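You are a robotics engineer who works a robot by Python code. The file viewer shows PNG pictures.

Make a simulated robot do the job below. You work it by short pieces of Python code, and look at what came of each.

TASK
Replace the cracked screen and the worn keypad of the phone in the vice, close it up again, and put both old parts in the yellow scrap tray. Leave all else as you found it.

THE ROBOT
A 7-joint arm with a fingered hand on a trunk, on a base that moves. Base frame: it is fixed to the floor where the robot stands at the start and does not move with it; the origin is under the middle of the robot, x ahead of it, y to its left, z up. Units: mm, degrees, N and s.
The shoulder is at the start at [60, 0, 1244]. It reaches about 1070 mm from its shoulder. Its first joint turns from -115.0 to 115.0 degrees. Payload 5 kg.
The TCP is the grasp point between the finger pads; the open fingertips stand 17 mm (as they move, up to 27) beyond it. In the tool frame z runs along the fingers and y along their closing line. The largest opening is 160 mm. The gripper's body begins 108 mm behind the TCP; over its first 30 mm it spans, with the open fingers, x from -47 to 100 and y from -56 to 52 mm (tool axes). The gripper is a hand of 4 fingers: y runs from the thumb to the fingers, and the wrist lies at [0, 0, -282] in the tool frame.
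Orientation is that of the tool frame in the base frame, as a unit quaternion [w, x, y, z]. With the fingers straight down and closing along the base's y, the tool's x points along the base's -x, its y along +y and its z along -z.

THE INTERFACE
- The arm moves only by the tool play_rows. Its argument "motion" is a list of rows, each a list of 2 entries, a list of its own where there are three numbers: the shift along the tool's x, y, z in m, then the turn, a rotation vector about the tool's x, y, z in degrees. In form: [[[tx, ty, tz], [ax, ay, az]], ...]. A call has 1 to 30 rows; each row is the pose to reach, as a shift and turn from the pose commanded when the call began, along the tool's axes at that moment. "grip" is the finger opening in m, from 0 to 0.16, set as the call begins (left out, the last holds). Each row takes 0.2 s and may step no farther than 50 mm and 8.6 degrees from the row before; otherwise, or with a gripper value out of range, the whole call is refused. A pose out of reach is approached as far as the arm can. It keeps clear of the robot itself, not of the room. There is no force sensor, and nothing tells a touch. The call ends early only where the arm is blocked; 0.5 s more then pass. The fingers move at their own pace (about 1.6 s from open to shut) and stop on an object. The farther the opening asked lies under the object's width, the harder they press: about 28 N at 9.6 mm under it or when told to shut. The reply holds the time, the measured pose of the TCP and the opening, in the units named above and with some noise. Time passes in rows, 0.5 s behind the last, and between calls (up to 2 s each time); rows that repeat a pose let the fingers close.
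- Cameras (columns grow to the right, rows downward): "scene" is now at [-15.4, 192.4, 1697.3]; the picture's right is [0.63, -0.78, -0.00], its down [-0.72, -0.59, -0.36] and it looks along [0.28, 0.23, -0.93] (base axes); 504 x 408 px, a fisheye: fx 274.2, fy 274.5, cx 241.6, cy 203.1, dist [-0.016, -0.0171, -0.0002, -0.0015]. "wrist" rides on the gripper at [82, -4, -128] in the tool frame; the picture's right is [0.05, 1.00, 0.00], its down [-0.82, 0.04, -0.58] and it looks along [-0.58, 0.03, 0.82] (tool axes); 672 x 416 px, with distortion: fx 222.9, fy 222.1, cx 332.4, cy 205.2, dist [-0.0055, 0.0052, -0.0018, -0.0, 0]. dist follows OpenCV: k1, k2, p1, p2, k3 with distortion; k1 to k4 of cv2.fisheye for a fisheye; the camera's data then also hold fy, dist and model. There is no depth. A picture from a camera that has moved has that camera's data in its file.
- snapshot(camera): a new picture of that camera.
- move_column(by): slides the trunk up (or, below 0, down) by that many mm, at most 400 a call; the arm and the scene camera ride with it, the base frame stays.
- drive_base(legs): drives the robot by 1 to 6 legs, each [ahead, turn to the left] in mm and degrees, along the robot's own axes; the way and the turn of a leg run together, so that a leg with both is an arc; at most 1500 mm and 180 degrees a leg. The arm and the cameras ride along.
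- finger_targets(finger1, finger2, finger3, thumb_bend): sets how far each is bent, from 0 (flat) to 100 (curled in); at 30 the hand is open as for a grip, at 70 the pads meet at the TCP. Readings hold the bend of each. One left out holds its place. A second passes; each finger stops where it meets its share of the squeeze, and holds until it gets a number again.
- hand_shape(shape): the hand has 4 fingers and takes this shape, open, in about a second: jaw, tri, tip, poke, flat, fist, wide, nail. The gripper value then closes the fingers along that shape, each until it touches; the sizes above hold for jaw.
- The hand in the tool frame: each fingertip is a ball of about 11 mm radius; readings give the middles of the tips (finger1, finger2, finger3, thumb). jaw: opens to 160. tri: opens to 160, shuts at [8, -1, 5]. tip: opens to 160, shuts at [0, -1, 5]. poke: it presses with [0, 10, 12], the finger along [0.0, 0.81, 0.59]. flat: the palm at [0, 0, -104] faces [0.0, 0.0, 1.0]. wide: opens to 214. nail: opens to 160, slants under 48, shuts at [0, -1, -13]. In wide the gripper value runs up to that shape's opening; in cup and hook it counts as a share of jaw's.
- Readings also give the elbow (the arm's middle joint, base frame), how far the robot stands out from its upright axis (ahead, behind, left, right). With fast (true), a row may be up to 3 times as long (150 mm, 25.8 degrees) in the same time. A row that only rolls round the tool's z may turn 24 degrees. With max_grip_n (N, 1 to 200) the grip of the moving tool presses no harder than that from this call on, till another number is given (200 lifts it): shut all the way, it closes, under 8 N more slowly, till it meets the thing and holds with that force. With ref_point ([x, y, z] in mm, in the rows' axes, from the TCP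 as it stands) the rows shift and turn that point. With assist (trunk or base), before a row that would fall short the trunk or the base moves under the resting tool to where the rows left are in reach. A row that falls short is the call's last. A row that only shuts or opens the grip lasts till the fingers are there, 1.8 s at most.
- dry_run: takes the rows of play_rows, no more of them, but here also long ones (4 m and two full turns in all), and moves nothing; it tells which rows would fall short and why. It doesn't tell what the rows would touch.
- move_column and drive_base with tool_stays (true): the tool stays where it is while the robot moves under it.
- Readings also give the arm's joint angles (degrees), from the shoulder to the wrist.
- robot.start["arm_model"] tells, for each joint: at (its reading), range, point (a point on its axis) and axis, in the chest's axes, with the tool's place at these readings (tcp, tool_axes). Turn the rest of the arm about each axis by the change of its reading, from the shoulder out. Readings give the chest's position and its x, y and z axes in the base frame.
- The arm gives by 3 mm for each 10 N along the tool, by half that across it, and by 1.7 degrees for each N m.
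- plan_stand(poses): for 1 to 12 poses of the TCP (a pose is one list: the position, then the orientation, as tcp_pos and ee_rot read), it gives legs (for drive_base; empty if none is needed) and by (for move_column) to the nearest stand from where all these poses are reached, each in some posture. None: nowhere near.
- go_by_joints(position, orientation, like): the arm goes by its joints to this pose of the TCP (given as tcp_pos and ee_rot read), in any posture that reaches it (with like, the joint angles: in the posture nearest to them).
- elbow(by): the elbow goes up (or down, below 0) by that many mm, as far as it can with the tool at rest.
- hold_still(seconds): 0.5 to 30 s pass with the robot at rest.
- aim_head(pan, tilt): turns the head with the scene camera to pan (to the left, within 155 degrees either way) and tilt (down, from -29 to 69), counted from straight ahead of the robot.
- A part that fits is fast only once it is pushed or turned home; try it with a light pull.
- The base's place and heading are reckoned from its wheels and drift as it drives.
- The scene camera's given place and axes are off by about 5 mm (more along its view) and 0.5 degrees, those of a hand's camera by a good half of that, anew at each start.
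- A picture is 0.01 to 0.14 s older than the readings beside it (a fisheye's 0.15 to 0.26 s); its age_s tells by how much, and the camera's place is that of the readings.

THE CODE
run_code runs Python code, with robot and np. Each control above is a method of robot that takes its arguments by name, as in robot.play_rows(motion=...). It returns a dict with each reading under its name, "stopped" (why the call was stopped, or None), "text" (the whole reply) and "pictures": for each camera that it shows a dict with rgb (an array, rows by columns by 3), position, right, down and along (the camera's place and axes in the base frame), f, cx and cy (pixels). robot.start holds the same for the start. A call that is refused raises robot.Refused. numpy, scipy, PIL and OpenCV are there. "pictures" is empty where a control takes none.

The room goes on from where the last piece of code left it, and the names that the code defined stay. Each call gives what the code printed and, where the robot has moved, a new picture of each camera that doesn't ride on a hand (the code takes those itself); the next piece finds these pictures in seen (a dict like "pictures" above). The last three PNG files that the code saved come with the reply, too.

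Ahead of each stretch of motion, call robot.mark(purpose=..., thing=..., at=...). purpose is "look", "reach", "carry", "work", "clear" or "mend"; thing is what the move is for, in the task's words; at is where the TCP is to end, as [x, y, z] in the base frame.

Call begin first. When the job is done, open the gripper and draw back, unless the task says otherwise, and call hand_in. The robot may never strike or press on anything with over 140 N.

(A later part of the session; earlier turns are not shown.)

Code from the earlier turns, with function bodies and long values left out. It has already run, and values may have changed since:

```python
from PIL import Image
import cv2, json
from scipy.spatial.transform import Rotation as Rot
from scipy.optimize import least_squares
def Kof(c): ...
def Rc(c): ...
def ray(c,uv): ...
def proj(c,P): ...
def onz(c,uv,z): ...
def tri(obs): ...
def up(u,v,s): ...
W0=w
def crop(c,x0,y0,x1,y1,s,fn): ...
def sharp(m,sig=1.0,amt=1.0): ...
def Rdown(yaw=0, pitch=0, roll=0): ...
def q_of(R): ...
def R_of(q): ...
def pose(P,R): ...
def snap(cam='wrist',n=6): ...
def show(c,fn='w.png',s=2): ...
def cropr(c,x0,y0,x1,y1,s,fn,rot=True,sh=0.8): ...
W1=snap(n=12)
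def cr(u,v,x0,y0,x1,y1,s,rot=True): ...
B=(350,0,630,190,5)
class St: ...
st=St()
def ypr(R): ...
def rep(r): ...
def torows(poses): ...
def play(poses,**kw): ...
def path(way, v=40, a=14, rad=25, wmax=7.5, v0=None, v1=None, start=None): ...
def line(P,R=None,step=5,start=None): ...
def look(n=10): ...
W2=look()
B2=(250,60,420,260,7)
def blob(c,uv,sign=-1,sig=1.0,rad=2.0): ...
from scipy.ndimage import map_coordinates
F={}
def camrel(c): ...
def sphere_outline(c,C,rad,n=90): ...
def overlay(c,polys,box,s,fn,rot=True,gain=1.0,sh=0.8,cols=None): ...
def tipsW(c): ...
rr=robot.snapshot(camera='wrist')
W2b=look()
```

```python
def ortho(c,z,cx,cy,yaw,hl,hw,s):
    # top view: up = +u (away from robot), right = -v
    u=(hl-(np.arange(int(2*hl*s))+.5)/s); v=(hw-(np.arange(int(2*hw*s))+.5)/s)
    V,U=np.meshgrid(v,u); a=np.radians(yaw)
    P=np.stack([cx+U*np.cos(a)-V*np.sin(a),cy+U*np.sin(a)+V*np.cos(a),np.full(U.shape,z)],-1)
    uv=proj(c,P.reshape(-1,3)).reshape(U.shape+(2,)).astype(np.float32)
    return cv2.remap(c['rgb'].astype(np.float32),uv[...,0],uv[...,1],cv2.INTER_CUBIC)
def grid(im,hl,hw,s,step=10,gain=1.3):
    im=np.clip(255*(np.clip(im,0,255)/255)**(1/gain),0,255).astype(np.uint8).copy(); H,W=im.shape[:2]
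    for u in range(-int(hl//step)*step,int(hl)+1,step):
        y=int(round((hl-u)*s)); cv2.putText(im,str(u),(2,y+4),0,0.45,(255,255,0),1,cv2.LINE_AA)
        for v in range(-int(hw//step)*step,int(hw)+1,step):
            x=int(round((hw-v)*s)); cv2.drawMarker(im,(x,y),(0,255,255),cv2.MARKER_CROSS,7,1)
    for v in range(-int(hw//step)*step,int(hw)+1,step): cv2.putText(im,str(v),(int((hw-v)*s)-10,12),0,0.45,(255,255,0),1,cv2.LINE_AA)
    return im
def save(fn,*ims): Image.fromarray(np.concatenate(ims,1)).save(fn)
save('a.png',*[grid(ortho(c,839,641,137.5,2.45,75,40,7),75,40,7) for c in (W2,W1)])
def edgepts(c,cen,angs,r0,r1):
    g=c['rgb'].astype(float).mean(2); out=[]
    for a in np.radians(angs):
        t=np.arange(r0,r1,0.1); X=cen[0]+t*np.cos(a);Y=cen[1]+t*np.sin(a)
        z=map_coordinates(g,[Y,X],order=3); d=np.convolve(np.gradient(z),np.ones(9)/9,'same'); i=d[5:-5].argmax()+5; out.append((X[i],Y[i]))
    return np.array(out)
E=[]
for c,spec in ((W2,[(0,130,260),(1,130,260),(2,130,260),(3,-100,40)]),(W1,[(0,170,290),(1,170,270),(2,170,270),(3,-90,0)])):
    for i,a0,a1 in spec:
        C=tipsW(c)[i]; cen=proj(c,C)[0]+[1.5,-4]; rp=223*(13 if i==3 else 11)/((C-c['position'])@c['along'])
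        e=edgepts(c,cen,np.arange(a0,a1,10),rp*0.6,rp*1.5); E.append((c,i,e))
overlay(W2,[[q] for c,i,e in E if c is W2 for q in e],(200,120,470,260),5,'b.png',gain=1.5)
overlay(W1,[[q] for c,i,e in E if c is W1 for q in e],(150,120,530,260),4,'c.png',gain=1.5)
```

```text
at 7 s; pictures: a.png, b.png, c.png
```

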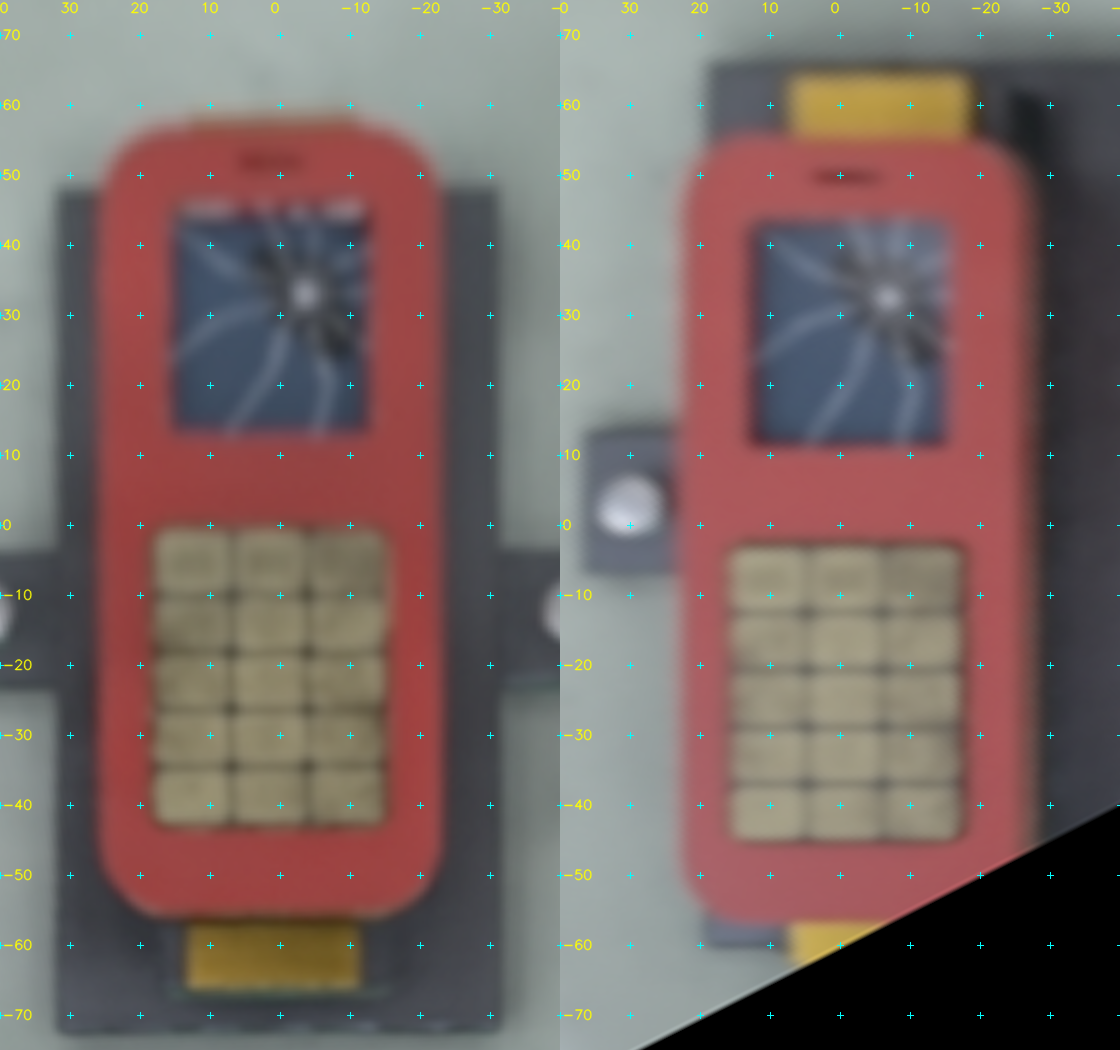

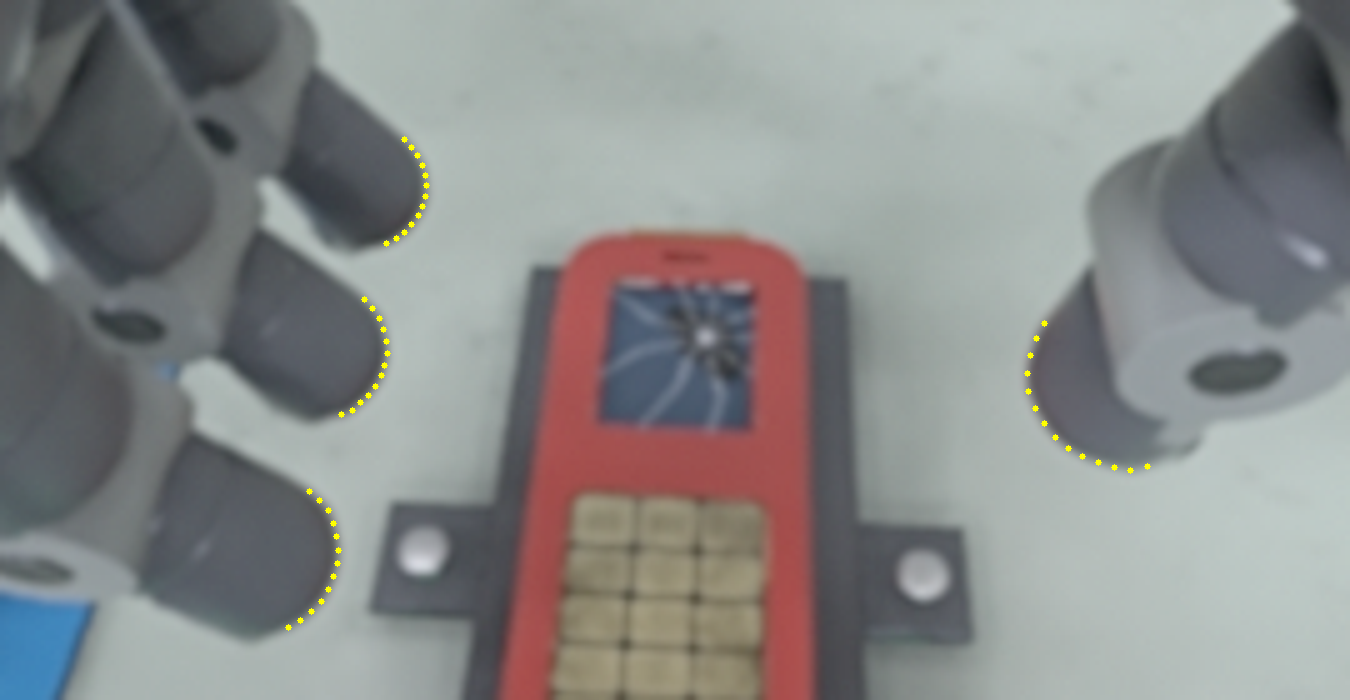

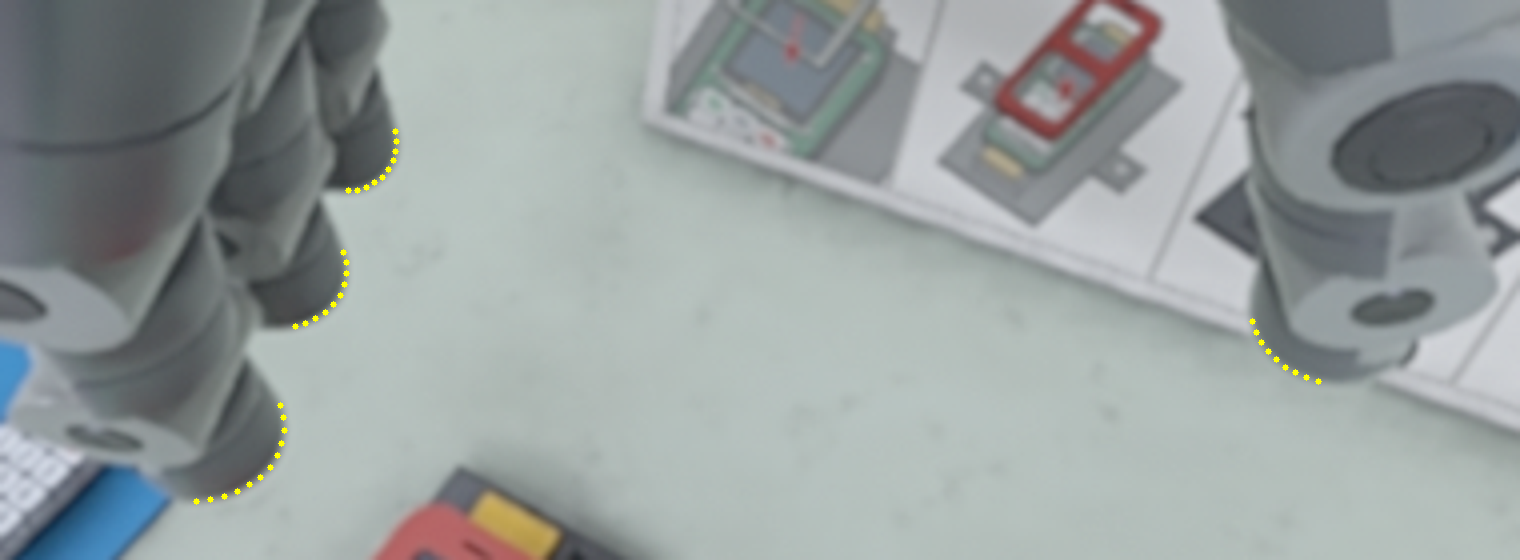

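```python
CN=np.array([82.3,-3.7,-128.0]); 
RN=np.array([[0.0528,0.9986,0.0005],[-0.815,0.0432,-0.578],[-0.577,0.030,0.8162]]).T; u_,_,v_=np.linalg.svd(RN);RN=u_@v_
def mk(c,pos,Rm):
    d=dict(c); d['position']=pos; d['right'],d['down'],d['along']=Rm[:,0],Rm[:,1],Rm[:,2]; return d
def rv(x): return Rot.from_rotvec(x,degrees=True).as_matrix()
def toolcam(c,m): return mk(c,CN+m[:3],rv(m[3:6])@RN)
def toolpose(c):
    # mean of the tool pose from the readings and from the camera's data
    P,R=c['tcp']; R2=Rc(c)@RN.T; Rm=R@rv(0.5*Rot.from_matrix(R.T@R2).as_rotvec(degrees=True)); return 0.5*(P+c['position']-Rm@CN),Rm
def worldcam(c,m,d=np.zeros(6)):
    P,R=toolpose(c); P=P+d[:3]; R=rv(d[3:])@R
    return mk(c,P+R@(CN+m[:3]),R@rv(m[3:6])@RN)
def res(x,usetips=True):
    m=x[:6]; out=[m[:3]/2.0,m[3:]/0.25,(x[6:8]-[11,13])/0.7]
    d={id(W1):x[8:14],id(W2):x[14:20]}
    for k in d: out+= [d[k][:3]/0.5,d[k][3:]/0.1]
    cams={id(c):worldcam(c,m,d[id(c)]) for c in (W1,W2)}
    for n,o in F.items():
        ob=[(cams[id(c)],uv) for c,uv in o]; P=tri(ob)[0]
        for c,uv in ob: out.append((proj(c,P)[0]-uv)/0.3)
    if usetips:
        tc=toolcam(W2,m)
        for j,(c,i,e) in enumerate(E):
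            C=c['tips'][i]+x[20+3*j:23+3*j]-tc['position']; dd=ray(tc,e)
            out.append((np.linalg.norm(np.cross(dd,C),axis=1)-x[7 if i==3 else 6])/0.4); out.append(x[20+3*j:23+3*j]/0.6)
    return np.concatenate(out)
for ut in (False,True):
    x0=np.zeros(20+24);x0[6:8]=[11,13]
    s=least_squares(res,x0,args=(ut,)); J=s.jac; sd=np.sqrt(np.diag(np.linalg.pinv(J.T@J)))
    print(ut,'cost',s.cost,'m',s.x[:6],'sd',sd[:6],'rad',s.x[6:8],s.x[8:14],s.x[14:20])
    cams={id(W1):worldcam(W1,s.x[:6],s.x[8:14]),id(W2):worldcam(W2,s.x[:6],s.x[14:20])}
    for n in ('k11','k12','k41','k42','spk','crack','boltL','boltR','wNL','wNR'): print('  ',n,*tri([(cams[id(c)],uv) for c,uv in F[n]]))
print(s.x[20:].reshape(-1,3)); M=s.x[:6].copy()
```

```text
False cost 4.522891923265429 m [-1.79 -0.93  0.02 -0.13 -0.05  0.17] sd [1.78 1.74 2.   0.22 0.23 0.22] rad [11. 13.] [ 0.07  0.29  0.29  0.03  0.01 -0.02] [-0.07 -0.29 -0.29 -0.01  0.01 -0.  ]
   k11 [631.15 142.27 841.93] [array([-0., -0.]), array([0., 0.])]
   k12 [631.78 131.6  841.95] [array([0. , 0.1]), array([-0.1, -0.1])]
   k41 [607.06 141.25 842.12] [array([0., 0.]), array([-0., -0.])]
   k42 [607.37 130.69 842.05] [array([-0., -0.]), array([0., 0.])]
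   spk [693.19 139.34 840.81] [array([0. , 0.1]), array([-0.1, -0. ])]
   crack [676.18 133.67 838.71] [array([-0. , -0.1]), array([0.1, 0. ])]
   boltL [640.71 187.18 806.39] [array([-0. , -0.1]), array([0.1, 0. ])]
   boltR [644.94  87.45 806.17] [array([-0., -0.]), array([0., 0.])]
   wNL [654.87 151.64 840.72] [array([-0. , -0.1]), array([0.1, 0.1])]
   wNR [655.82 123.45 840.28] [array([-0. , -0.1]), array([0.1, 0.1])]
True cost 11.52534853865174 m [-3.03 -0.62 -0.31 -0.22 -0.03  0.22] sd [0.61 0.75 0.68 0.2  0.21 0.16] rad [10.04 12.55] [ 0.02  0.18  0.21  0.02  0.01 -0.01] [-0.02 -0.18 -0.21 -0.01  0.01 -0.  ]
   k11 [632.06 142.9  843.15] [array([-0., -0.]), array([0., 0.])]
   k12 [632.69 132.28 843.15] [array([0. , 0.1]), array([-0.1, -0.1])]
   k41 [608.07 141.89 843.39] [array([0., 0.]), array([-0., -0.])]
   k42 [608.37 131.38 843.29] [array([-0., -0.]), array([0., 0.])]
   spk [693.89 139.96 841.93] [array([0., 0.]), array([-0., -0.])]
   crack [676.94 134.33 839.85] [array([-0. , -0.1]), array([0.1, 0.1])]
   boltL [641.6  187.66 807.84] [array([-0. , -0.1]), array([0.1, 0. ])]
   boltR [645.76  88.33 807.37] [array([-0., -0.]), array([0., 0.])]
   wNL [655.7  152.22 841.92] [array([-0. , -0.1]), array([0.1, 0.1])]
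   wNR [656.64 124.15 841.42] [array([-0. , -0.1]), array([0.1, 0.1])]
[[ 0.12  0.23 -0.02]
 [-0.46  0.46 -0.41]
 [ 0.08  0.39 -0.05]
 [ 0.25  0.29  0.24]
 [ 0.64 -0.46  0.48]
 [ 0.26 -0.21  0.27]
 [-0.49 -0.32 -0.17]
 [-0.21 -0.37 -0.32]]
at 7 s; pictures: none, as the robot has not moved
```

```python
C1=worldcam(W1,M,s.x[8:14]);C2=worldcam(W2,M,s.x[14:20])
save('b.png',*[grid(ortho(c,841.8,642.9,138,2.25,75,40,7),75,40,7) for c in (C2,C1)])
YAW=2.25
robot.mark(purpose='reach',thing='front cover of the phone',at=[642.5,138,845.5])
r=play(path([((642.4,138,845.5),Rdown(YAW))],v=18,a=6),grip=0.066)
W3=look(); 
r=play([(st.P,st.R)],grip=0.0,max_grip_n=24)
W4=look(); overlay(W4,[],(230,70,450,290),5,'a.png',gain=1.3); overlay(W3,[],(230,70,450,290),5,'c.png',gain=1.3)
```

```text
t 8.2 tcp [643.4 137.2 843.5] ypr [ 2.41 -0.    0.  ] | cmd [642.4 138.  845.5] [ 2.25 -0.    0.  ] gap 64.9 stop None
  tips [[29.7, 43.0, 5.8], [0.2, 43.1, 6.6], [-29.7, 43.5, 6.9], [-0.1, -45.5, 3.9]] bend [54.0, 54.0, 54.0, 54.0] chest z 1242.3 q [26.0, 40.3, 0.6, 133.3, -6.6, 7.3, -88.0]
t 10.5 tcp [643.2 136.8 843.3] ypr [2.41 0.   0.11] | cmd [642.4 138.  845.5] [ 2.25 -0.    0.  ] gap 42.9 stop None
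  tips [[29.9, 31.8, 6.2], [0.3, 31.9, 5.6], [-29.6, 31.9, 5.7], [-0.4, -33.5, 4.5]] bend [59.0, 59.0, 59.0, 59.0] chest z 1242.2 q [26.3, 40.3, 0.7, 133.3, -6.7, 7.3, -88.1]
at 11 s; pictures: scene, b.png, a.png, c.png
```

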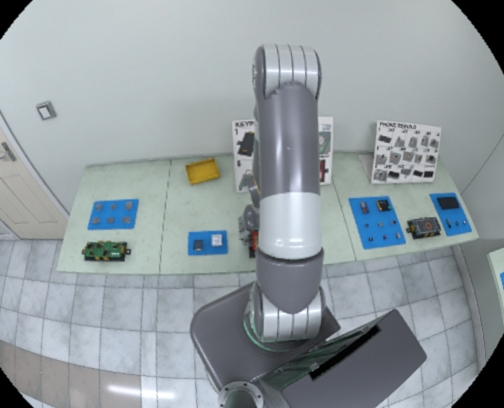

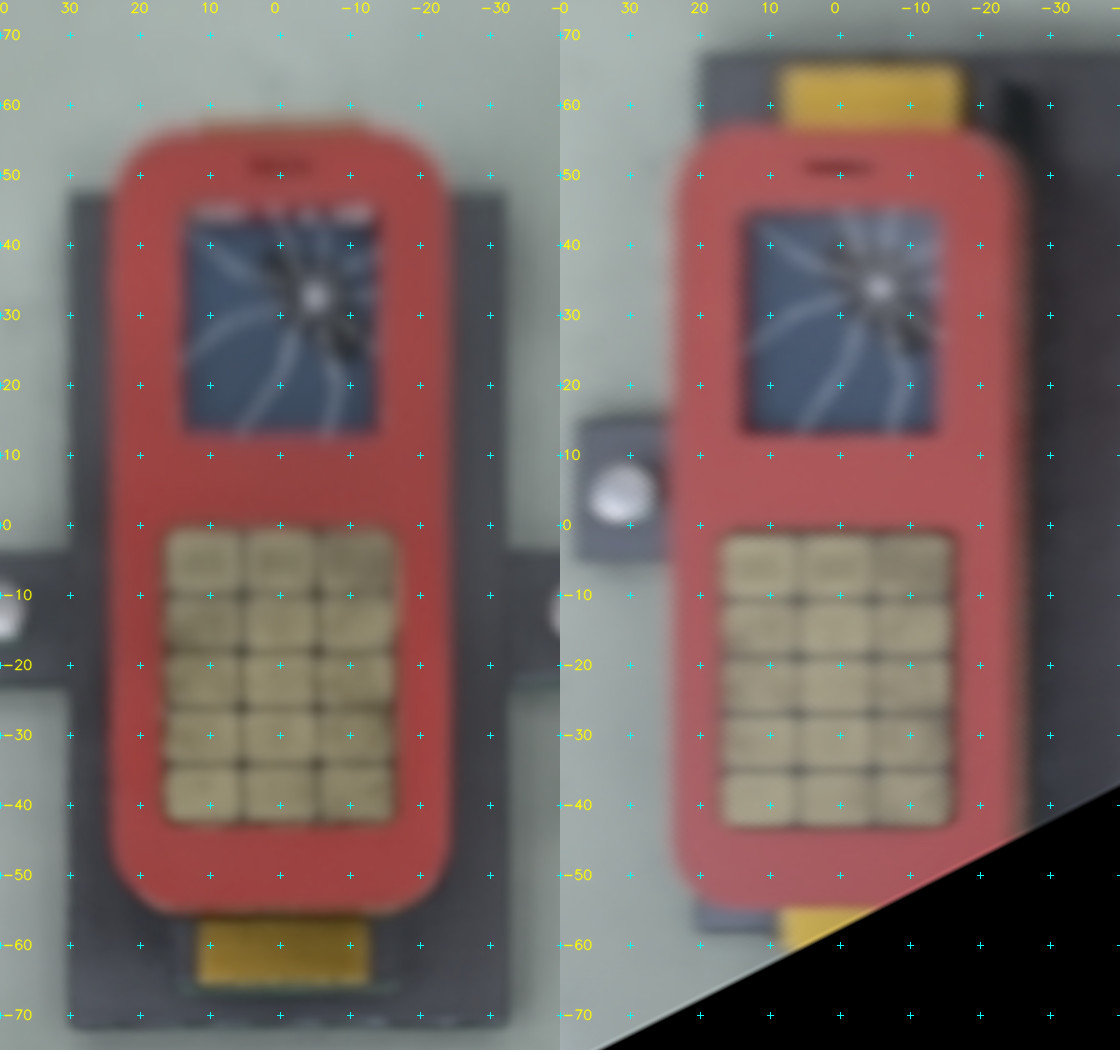

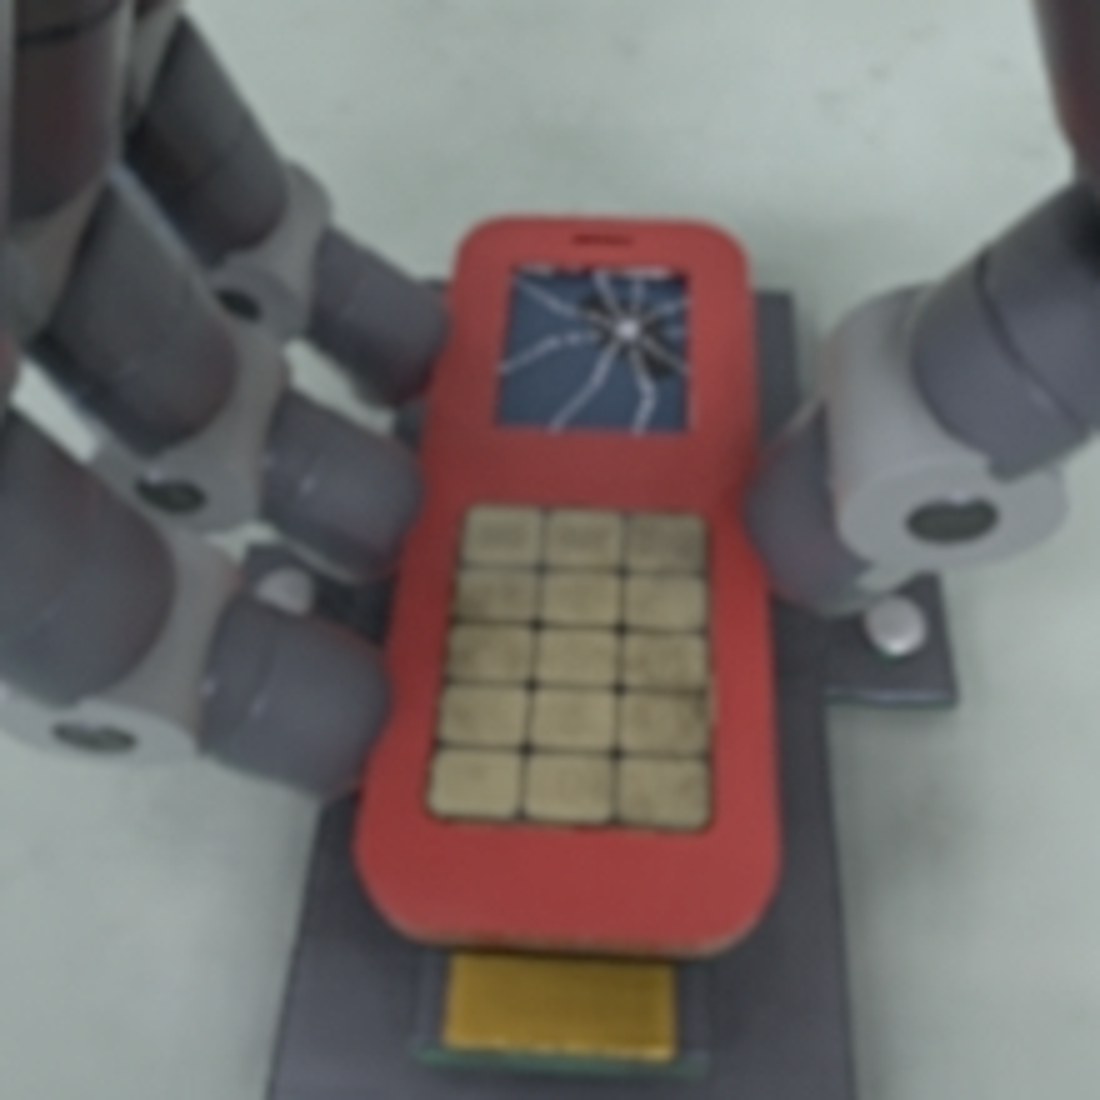

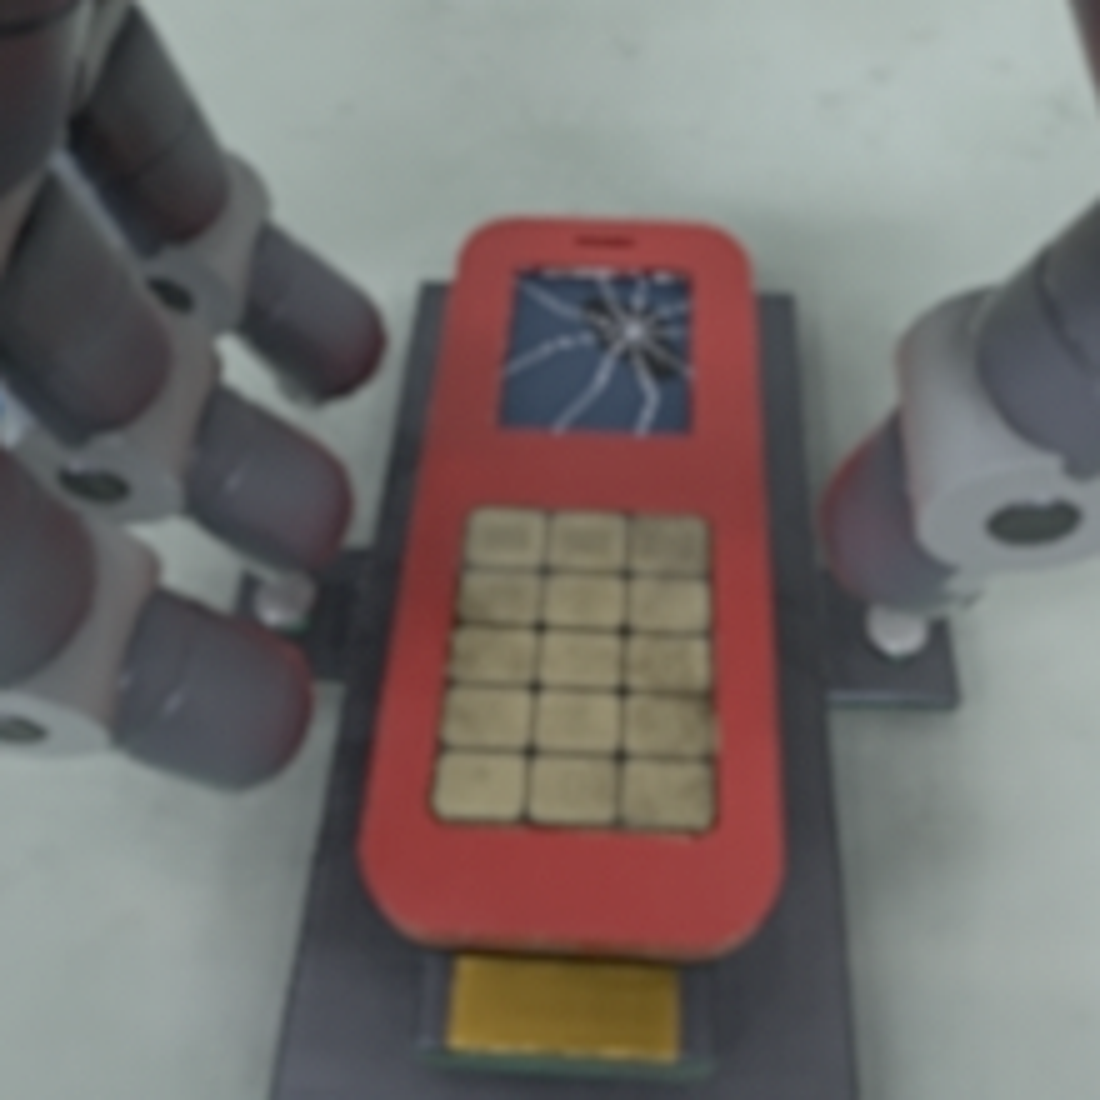

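```python
B3=(230,70,450,290,5)
P3={n:tri([({id(W1):C1,id(W2):C2}[id(c)],uv) for c,uv in F[n][:2]])[0] for n in F}
for W,pp in ((W3,{'k11':(543,570),'k12':(627,575),'k21':(539,626),'k22':(624,631),'k31':(535,686),'k32':(623,691),'k41':(531,751),'k42':(620,756),'crack':(633,330),'spk':(606,241),'vFL':(419,282),'vFR':(795,296),'wNL':(499,428),'wNR':(692,435)}),):
    for n,uv in pp.items():
        u=cr(*uv,*B3)
        if n[0]=='k': u=blob(W,u,-1)
        if n=='crack': u=blob(W,u,1)
        F[n].append((W,u))
for i,a0,a1 in [(0,130,250),(1,130,240),(2,130,240),(3,-60,40)]:
    c=W3;C=tipsW(c)[i]; cen=proj(c,C)[0]+[1.5,-4]; rp=223*(13 if i==3 else 11)/((C-c['position'])@c['along'])
views=[W1,W2,W3]
def BA(views,F,E,M0=None):
    names=list(F); nv=len(views); idx={id(c):i for i,c in enumerate(views)}
    cams={id(c):worldcam(c,M) for c in views}
    X0=np.array([tri([(cams[id(c)],uv) for c,uv in F[n]])[0] for n in names])
    obs=[[ (j,uv) for j,n in enumerate(names) for c,uv in F[n] if c is v] for v in views]
    o1=8+6*nv; o2=o1+3*len(E)
    def res(x):
        m=x[:6]; out=[m[:3]/2.0,m[3:]/0.25,(x[6:8]-[11,13])/0.7]; X=x[o2:].reshape(-1,3)
        for i,v in enumerate(views):
            d=x[8+6*i:14+6*i]; out+=[d[:3]/0.5,d[3:]/0.1]
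            out.append(((proj(worldcam(v,m,d),X[[j for j,_ in obs[i]]])-np.array([uv for _,uv in obs[i]]))/0.25).ravel())
        tc=toolcam(W2,m)
        for j,(c,i,e) in enumerate(E):
            dd=x[o1+3*j:o1+3*j+3]; C=c['tips'][i]+dd-tc['position']
            out.append((np.linalg.norm(np.cross(ray(tc,e),C),axis=1)-x[7 if i==3 else 6])/0.4); out.append(dd/0.6)
        return np.concatenate(out)
    x0=np.r_[M,10.5,12.7,np.zeros(6*nv+3*len(E)),X0.ravel()]
    s=least_squares(res,x0,loss='soft_l1',f_scale=2); sd=np.sqrt(np.diag(np.linalg.pinv(s.jac.T@s.jac)))
    print('cost',s.cost,'m',s.x[:6],'sd',sd[:6],'rad',s.x[6:8]); print(s.x[8:o1].reshape(-1,6))
    return s.x[:6],[worldcam(v,s.x[:6],s.x[8+6*i:14+6*i]) for i,v in enumerate(views)],dict(zip(names,s.x[o2:].reshape(-1,3)))
M2,CC,X=BA(views,F,E)
for n in X: print(n,X[n])
print(toolpose(W3)[0],toolpose(W4)[0])
save('b.png',*[grid(ortho(c,841.8,642.9,138,2.25,75,40,7),75,40,7) for c in (CC[2],worldcam(W4,M2))])
```

```text
cost 19.309068210337355 m [-2.94 -0.18 -0.47 -0.04 -0.05  0.22] sd [0.61 0.76 0.69 0.19 0.2  0.18] rad [10.03 12.49]
[[ 0.13 -0.06  0.06 -0.   -0.01 -0.01]
 [-0.03 -0.42 -0.79  0.01  0.03  0.03]
 [-0.1   0.5   0.67 -0.02 -0.02 -0.02]]
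k11 [632.24 142.55 842.22]
k12 [632.84 131.93 842.22]
k21 [624.3  142.4  842.31]
k22 [624.71 131.51 842.13]
k31 [616.31 142.07 842.33]
k32 [616.72 131.14 842.28]
k41 [608.17 141.61 842.34]
k42 [608.49 131.02 842.35]
crack [677.19 133.88 838.9 ]
boltL [641.83 187.46 806.41]
boltR [646.01  87.78 806.36]
spk [694.16 139.51 841.1 ]
vFL [714.37 178.21 805.36]
vFR [716.77 102.49 806.13]
wNL [655.89 151.97 840.5 ]
wNR [656.9  123.87 840.51]
earRf [658.47  78.54 803.15]
[643.74 137.74 843.75] [643.16 137.23 843.69]
at 11 s; pictures: b.png
```

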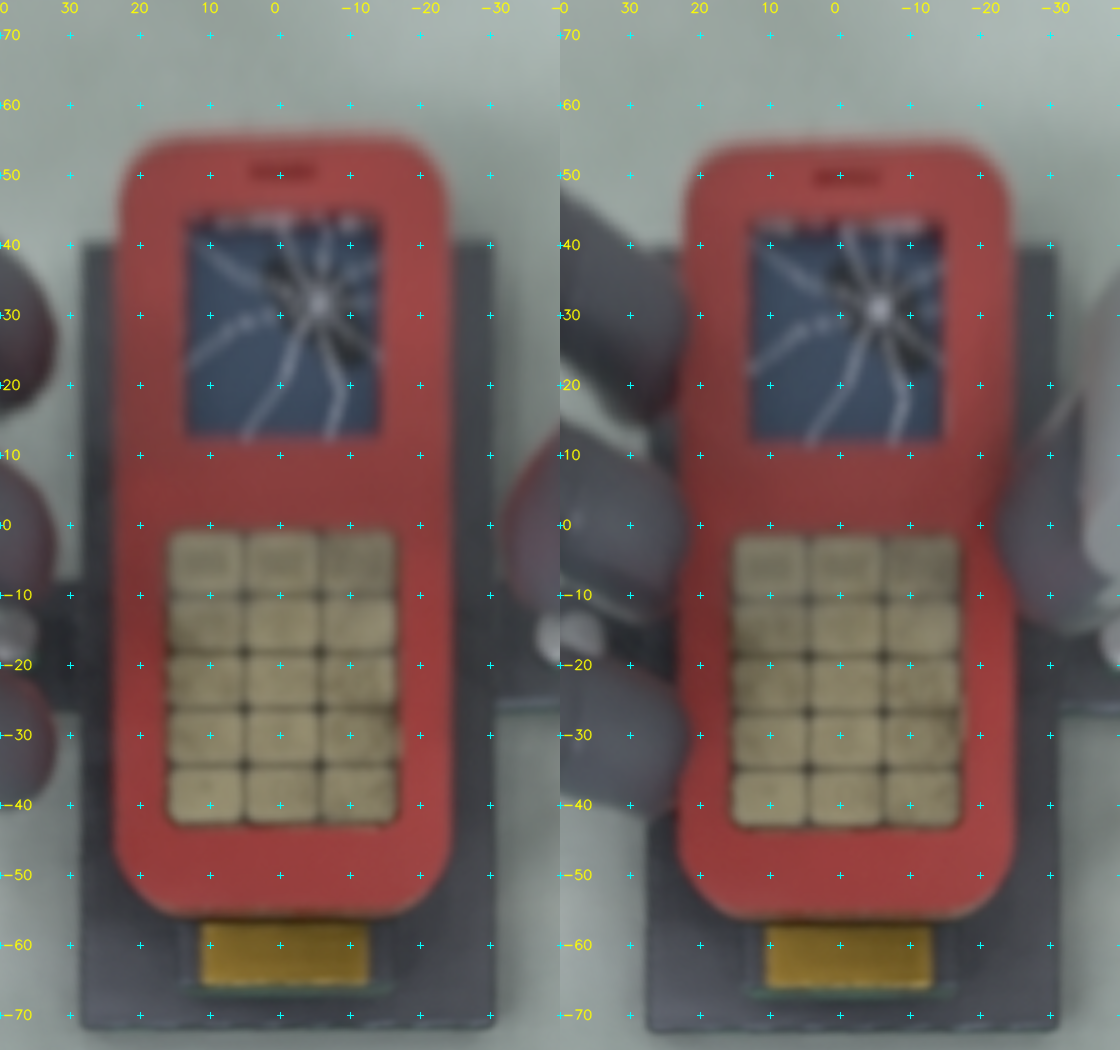

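```python
M=M2
COVER_CMD=(st.P.copy(),st.R.copy())
robot.mark(purpose='work',thing='front cover of the phone',at=list(st.P+[0,0,20]))
r=play(line(st.P+[0,0,12],step=2)+[(st.P+[0,0,16],st.R),(st.P+[0,0,21],st.R)])
W5=look(); overlay(W5,[],(230,50,450,290),5,'a.png',gain=1.3)
```

```text
t 12.9 tcp [642.8 138.4 866.3] ypr [ 2.41 -0.    0.  ] | cmd [642.4 138.  866.5] [ 2.25 -0.    0.  ] gap 42.9 stop None
  tips [[29.9, 31.8, 6.2], [0.3, 31.9, 5.6], [-29.6, 31.9, 5.7], [0.4, -33.1, 4.0]] bend [59.0, 59.0, 59.0, 59.0] chest z 1242.3 q [26.5, 36.4, 1.1, 134.7, -7.6, 10.4, -88.7]
at 13 s; pictures: scene, a.png
```

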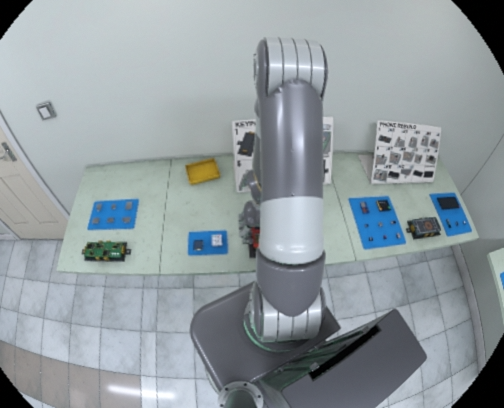

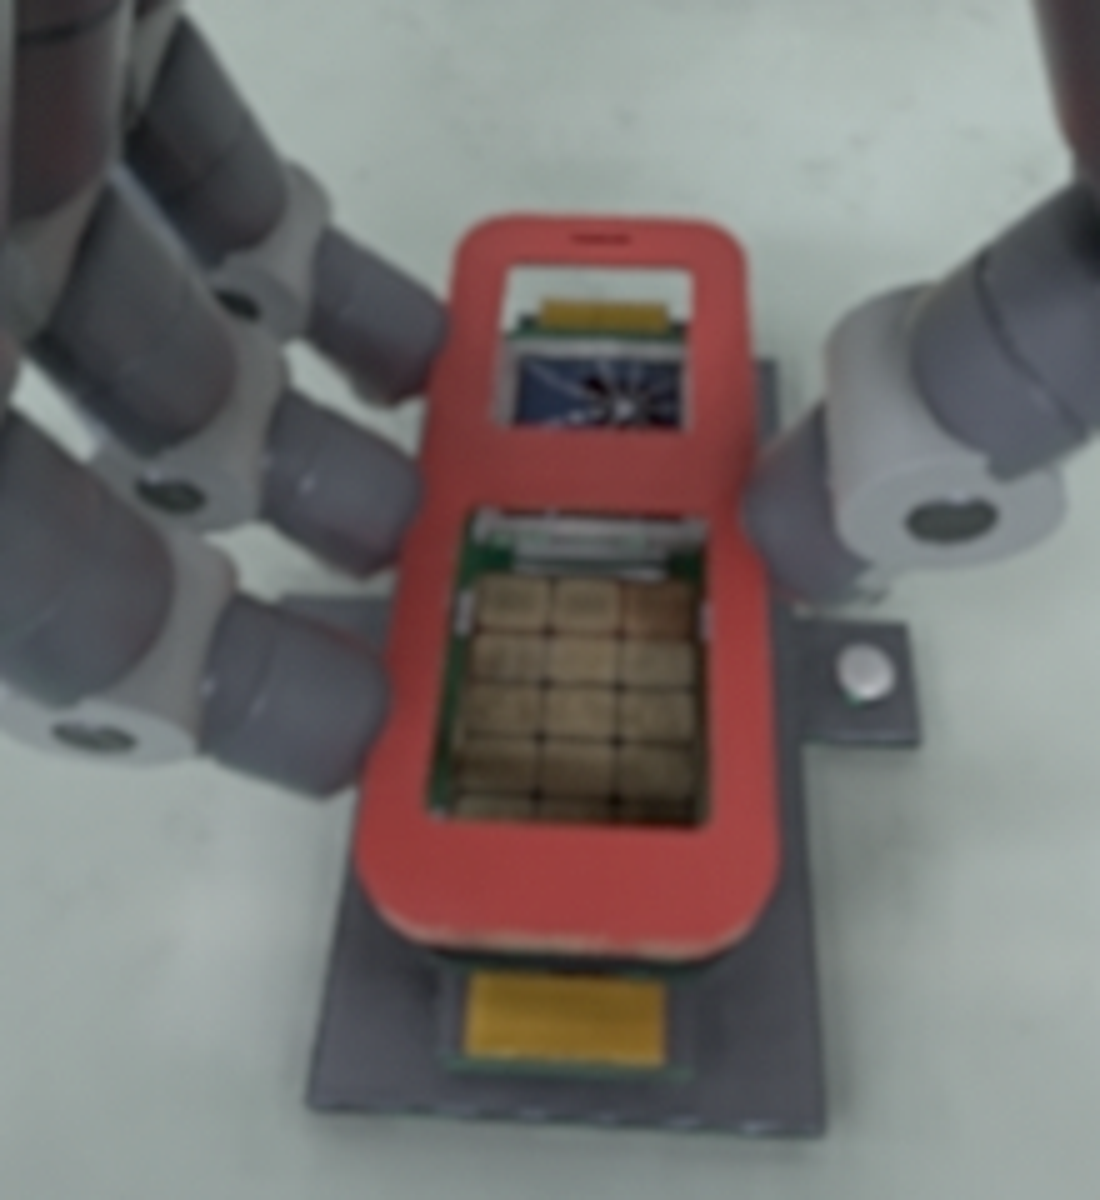

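```python
def hp(im,s): 
    g=im.mean(2); return cv2.GaussianBlur(g,(0,0),s*0.8)-cv2.GaussianBlur(g,(0,0),s*4)
def sweep(ca,cb,cx,cy,hl,hw,zs,s=2):
    out=[]
    for z in zs:
        a=hp(ortho(ca,z,cx,cy,0,hl,hw,s),s)[10:-10,10:-10];b=hp(ortho(cb,z,cx,cy,0,hl,hw,s),s)[10:-10,10:-10]
        out.append(np.corrcoef(a.ravel(),b.ravel())[0,1])
    i=int(np.argmax(out)); return zs[i],round(out[i],2)
zs=np.arange(792,808,0.25)
for cx,cy in [(590,-20),(600,30),(600,-60),(770,140),(780,110),(585,225)]:
    print(cx,cy,sweep(CC[0],CC[1],cx,cy,25,22,zs),sweep(CC[0],CC[2],cx,cy,25,22,zs))
save('a.png',*[grid(ortho(c,800,680,60,0,150,160,2),150,160,2,step=50) for c in CC[:2]])
```

```text
numpy/lib/_function_base_impl.py:3065: RuntimeWarning: invalid value encountered in divide
  c /= stddev[:, None]
numpy/lib/_function_base_impl.py:3066: RuntimeWarning: invalid value encountered in divide
  c /= stddev[None, :]
590 -20 (np.float64(792.0), np.float64(nan)) (np.float64(792.0), np.float64(nan))
600 30 (np.float64(795.5), np.float64(nan)) (np.float64(795.5), np.float64(nan))
600 -60 (np.float64(792.0), np.float64(nan)) (np.float64(792.0), np.float64(nan))
770 140 (np.float64(799.25), np.float64(0.45)) (np.float64(800.25), np.float64(0.46))
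780 110 (np.float64(799.5), np.float64(0.74)) (np.float64(799.5), np.float64(0.62))
585 225 (np.float64(807.75), np.float64(0.86)) (np.float64(807.75), np.float64(0.89))
at 13 s; pictures: a.png
```

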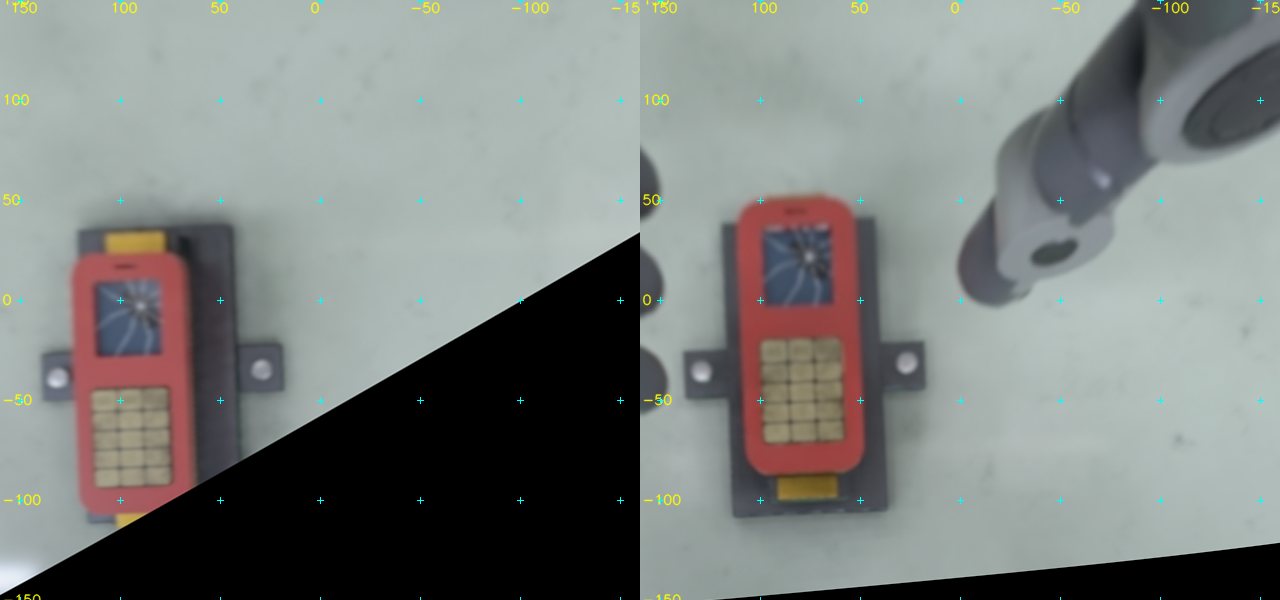

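```python
robot.mark(purpose='carry',thing='front cover of the phone',at=[648,-10,817.5])
ps=path([((643,136,884),None),((648,-10,884),None),((648,-10,826),None)],v=36,a=12,rad=35)
ps+=line((648,-10,817.5),step=3,start=ps[-1])
r=play(ps)
W6=look()
robot.mark(purpose='clear',thing='front cover of the phone',at=[648,-10,817.5])
r=play([(st.P,st.R)],grip=0.058)
W7=look(); overlay(W6,[],(230,70,450,290),5,'a.png',gain=1.3); show(W7,'b.png')
```

```text
t 15.6 tcp [649.7 -10.6 818.5] ypr [ 2.41 -0.    0.  ] | cmd [648.  -10.  817.5] [ 2.25 -0.    0.  ] gap 42.9 stop None
  tips [[29.9, 31.8, 6.2], [0.3, 31.9, 5.6], [-29.6, 31.9, 5.7], [0.4, -33.1, 4.0]] bend [59.0, 59.0, 59.0, 59.0] chest z 1242.3 q [49.9, 45.8, 2.2, 126.8, -15.3, 8.7, -102.9]
t 17.0 tcp [649.5 -10.3 818.5] ypr [ 2.41 -0.    0.  ] | cmd [648.  -10.  817.5] [ 2.25 -0.    0.  ] gap 59.7 stop None
  tips [[30.2, 41.6, 5.5], [0.2, 40.8, 5.9], [-29.6, 41.4, 5.7], [0.4, -41.4, 3.4]] bend [55.0, 55.0, 54.0, 56.0] chest z 1242.3 q [50.0, 45.8, 2.3, 126.9, -15.3, 8.7, -102.9]
at 17 s; pictures: scene, a.png, b.png
```

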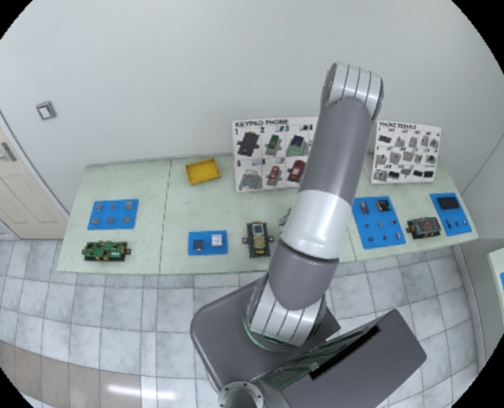

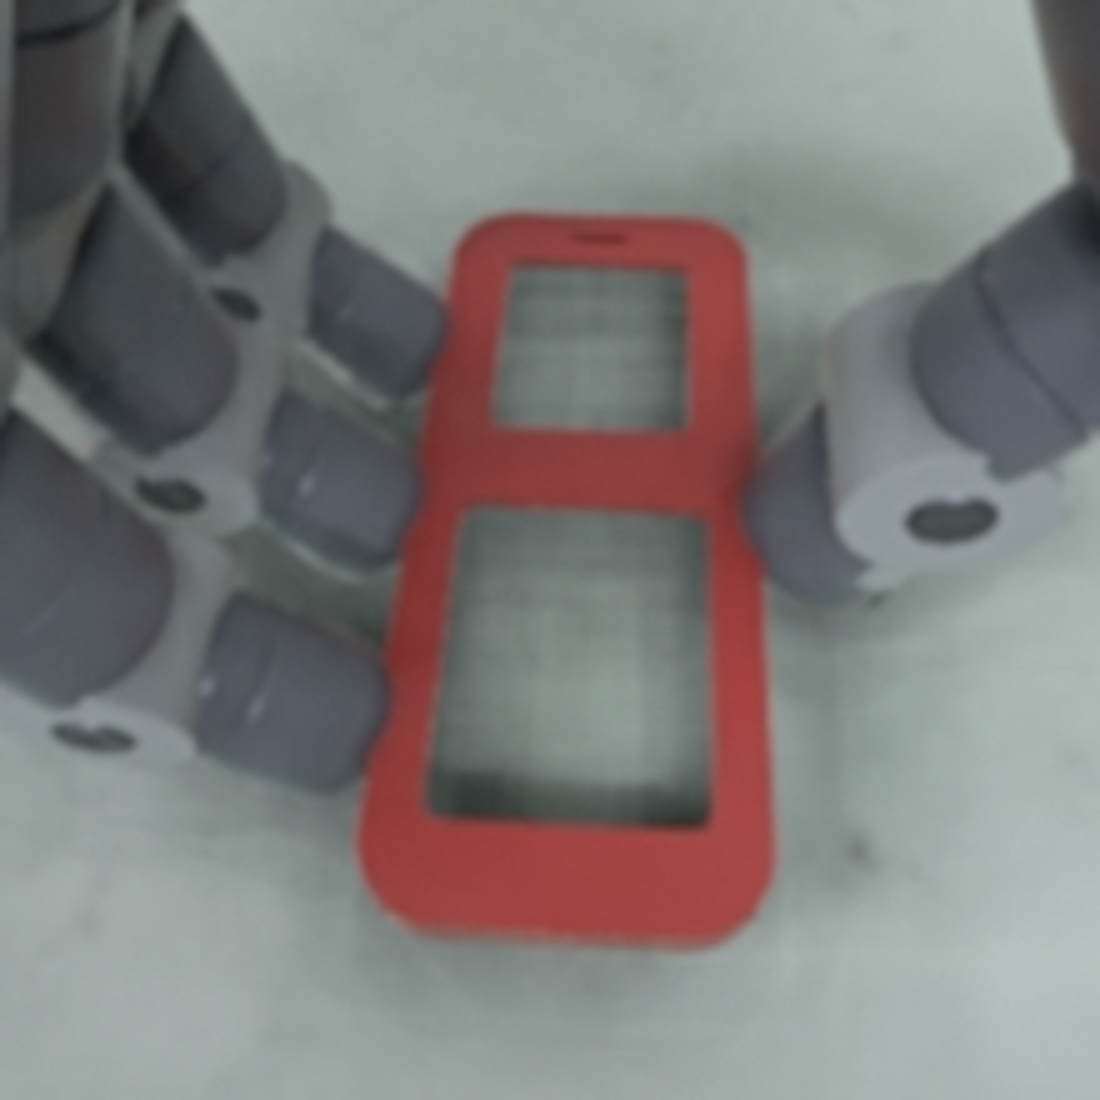

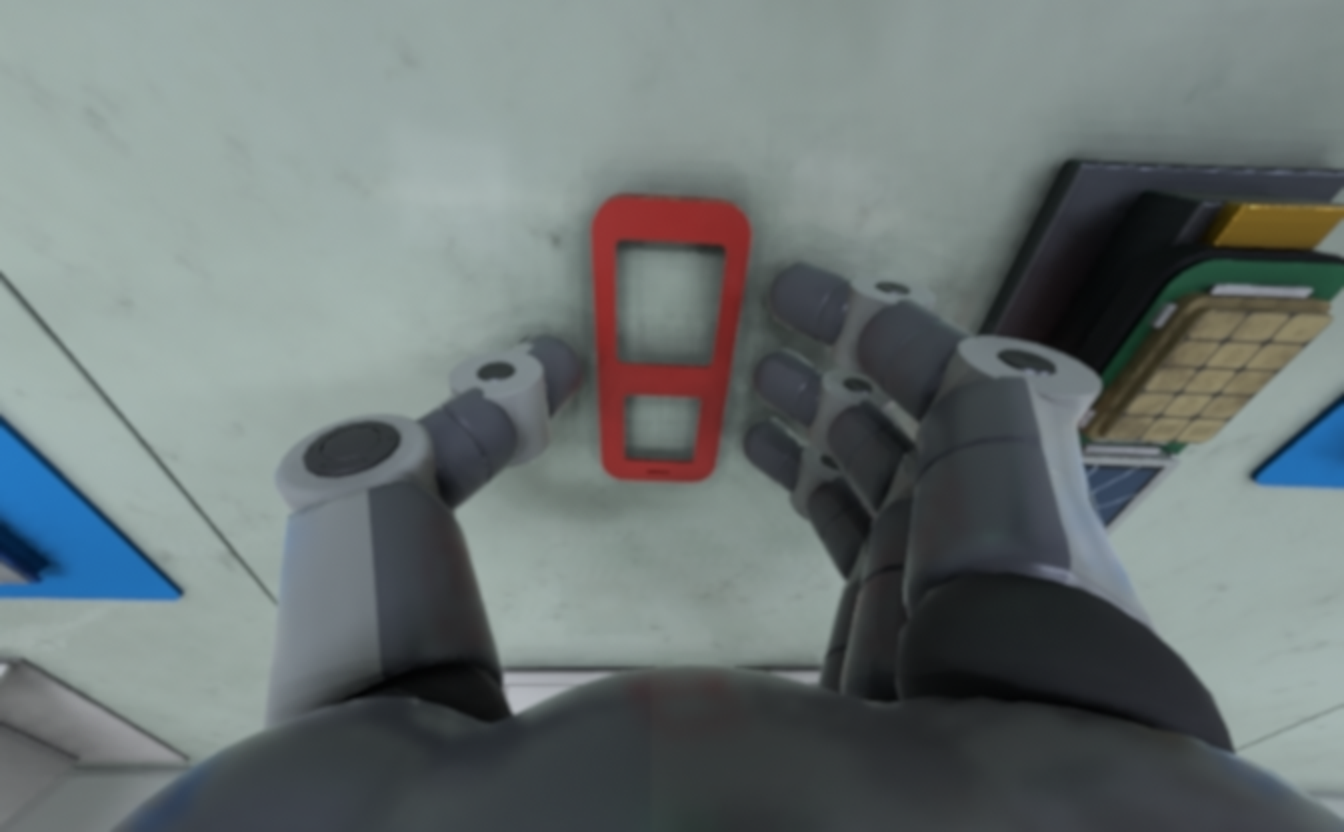

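```python
overlay(W7,[],(490,70,672,280),6,'a.png',gain=1.4)
C7=worldcam(W7,M)
save('b.png',*[grid(ortho(C7,z,649.5,-10.3,2.4,70,35,7),70,35,7) for z in (807,)],grid(ortho(CC[2],840.7,643.3,137.7,2.3,70,35,7),70,35,7))
print(toolpose(W6)[0],toolpose(W7)[0])
```

```text
[649.07 -10.98 818.54] [648.87 -10.72 818.49]
at 17 s; pictures: a.png, b.png
```

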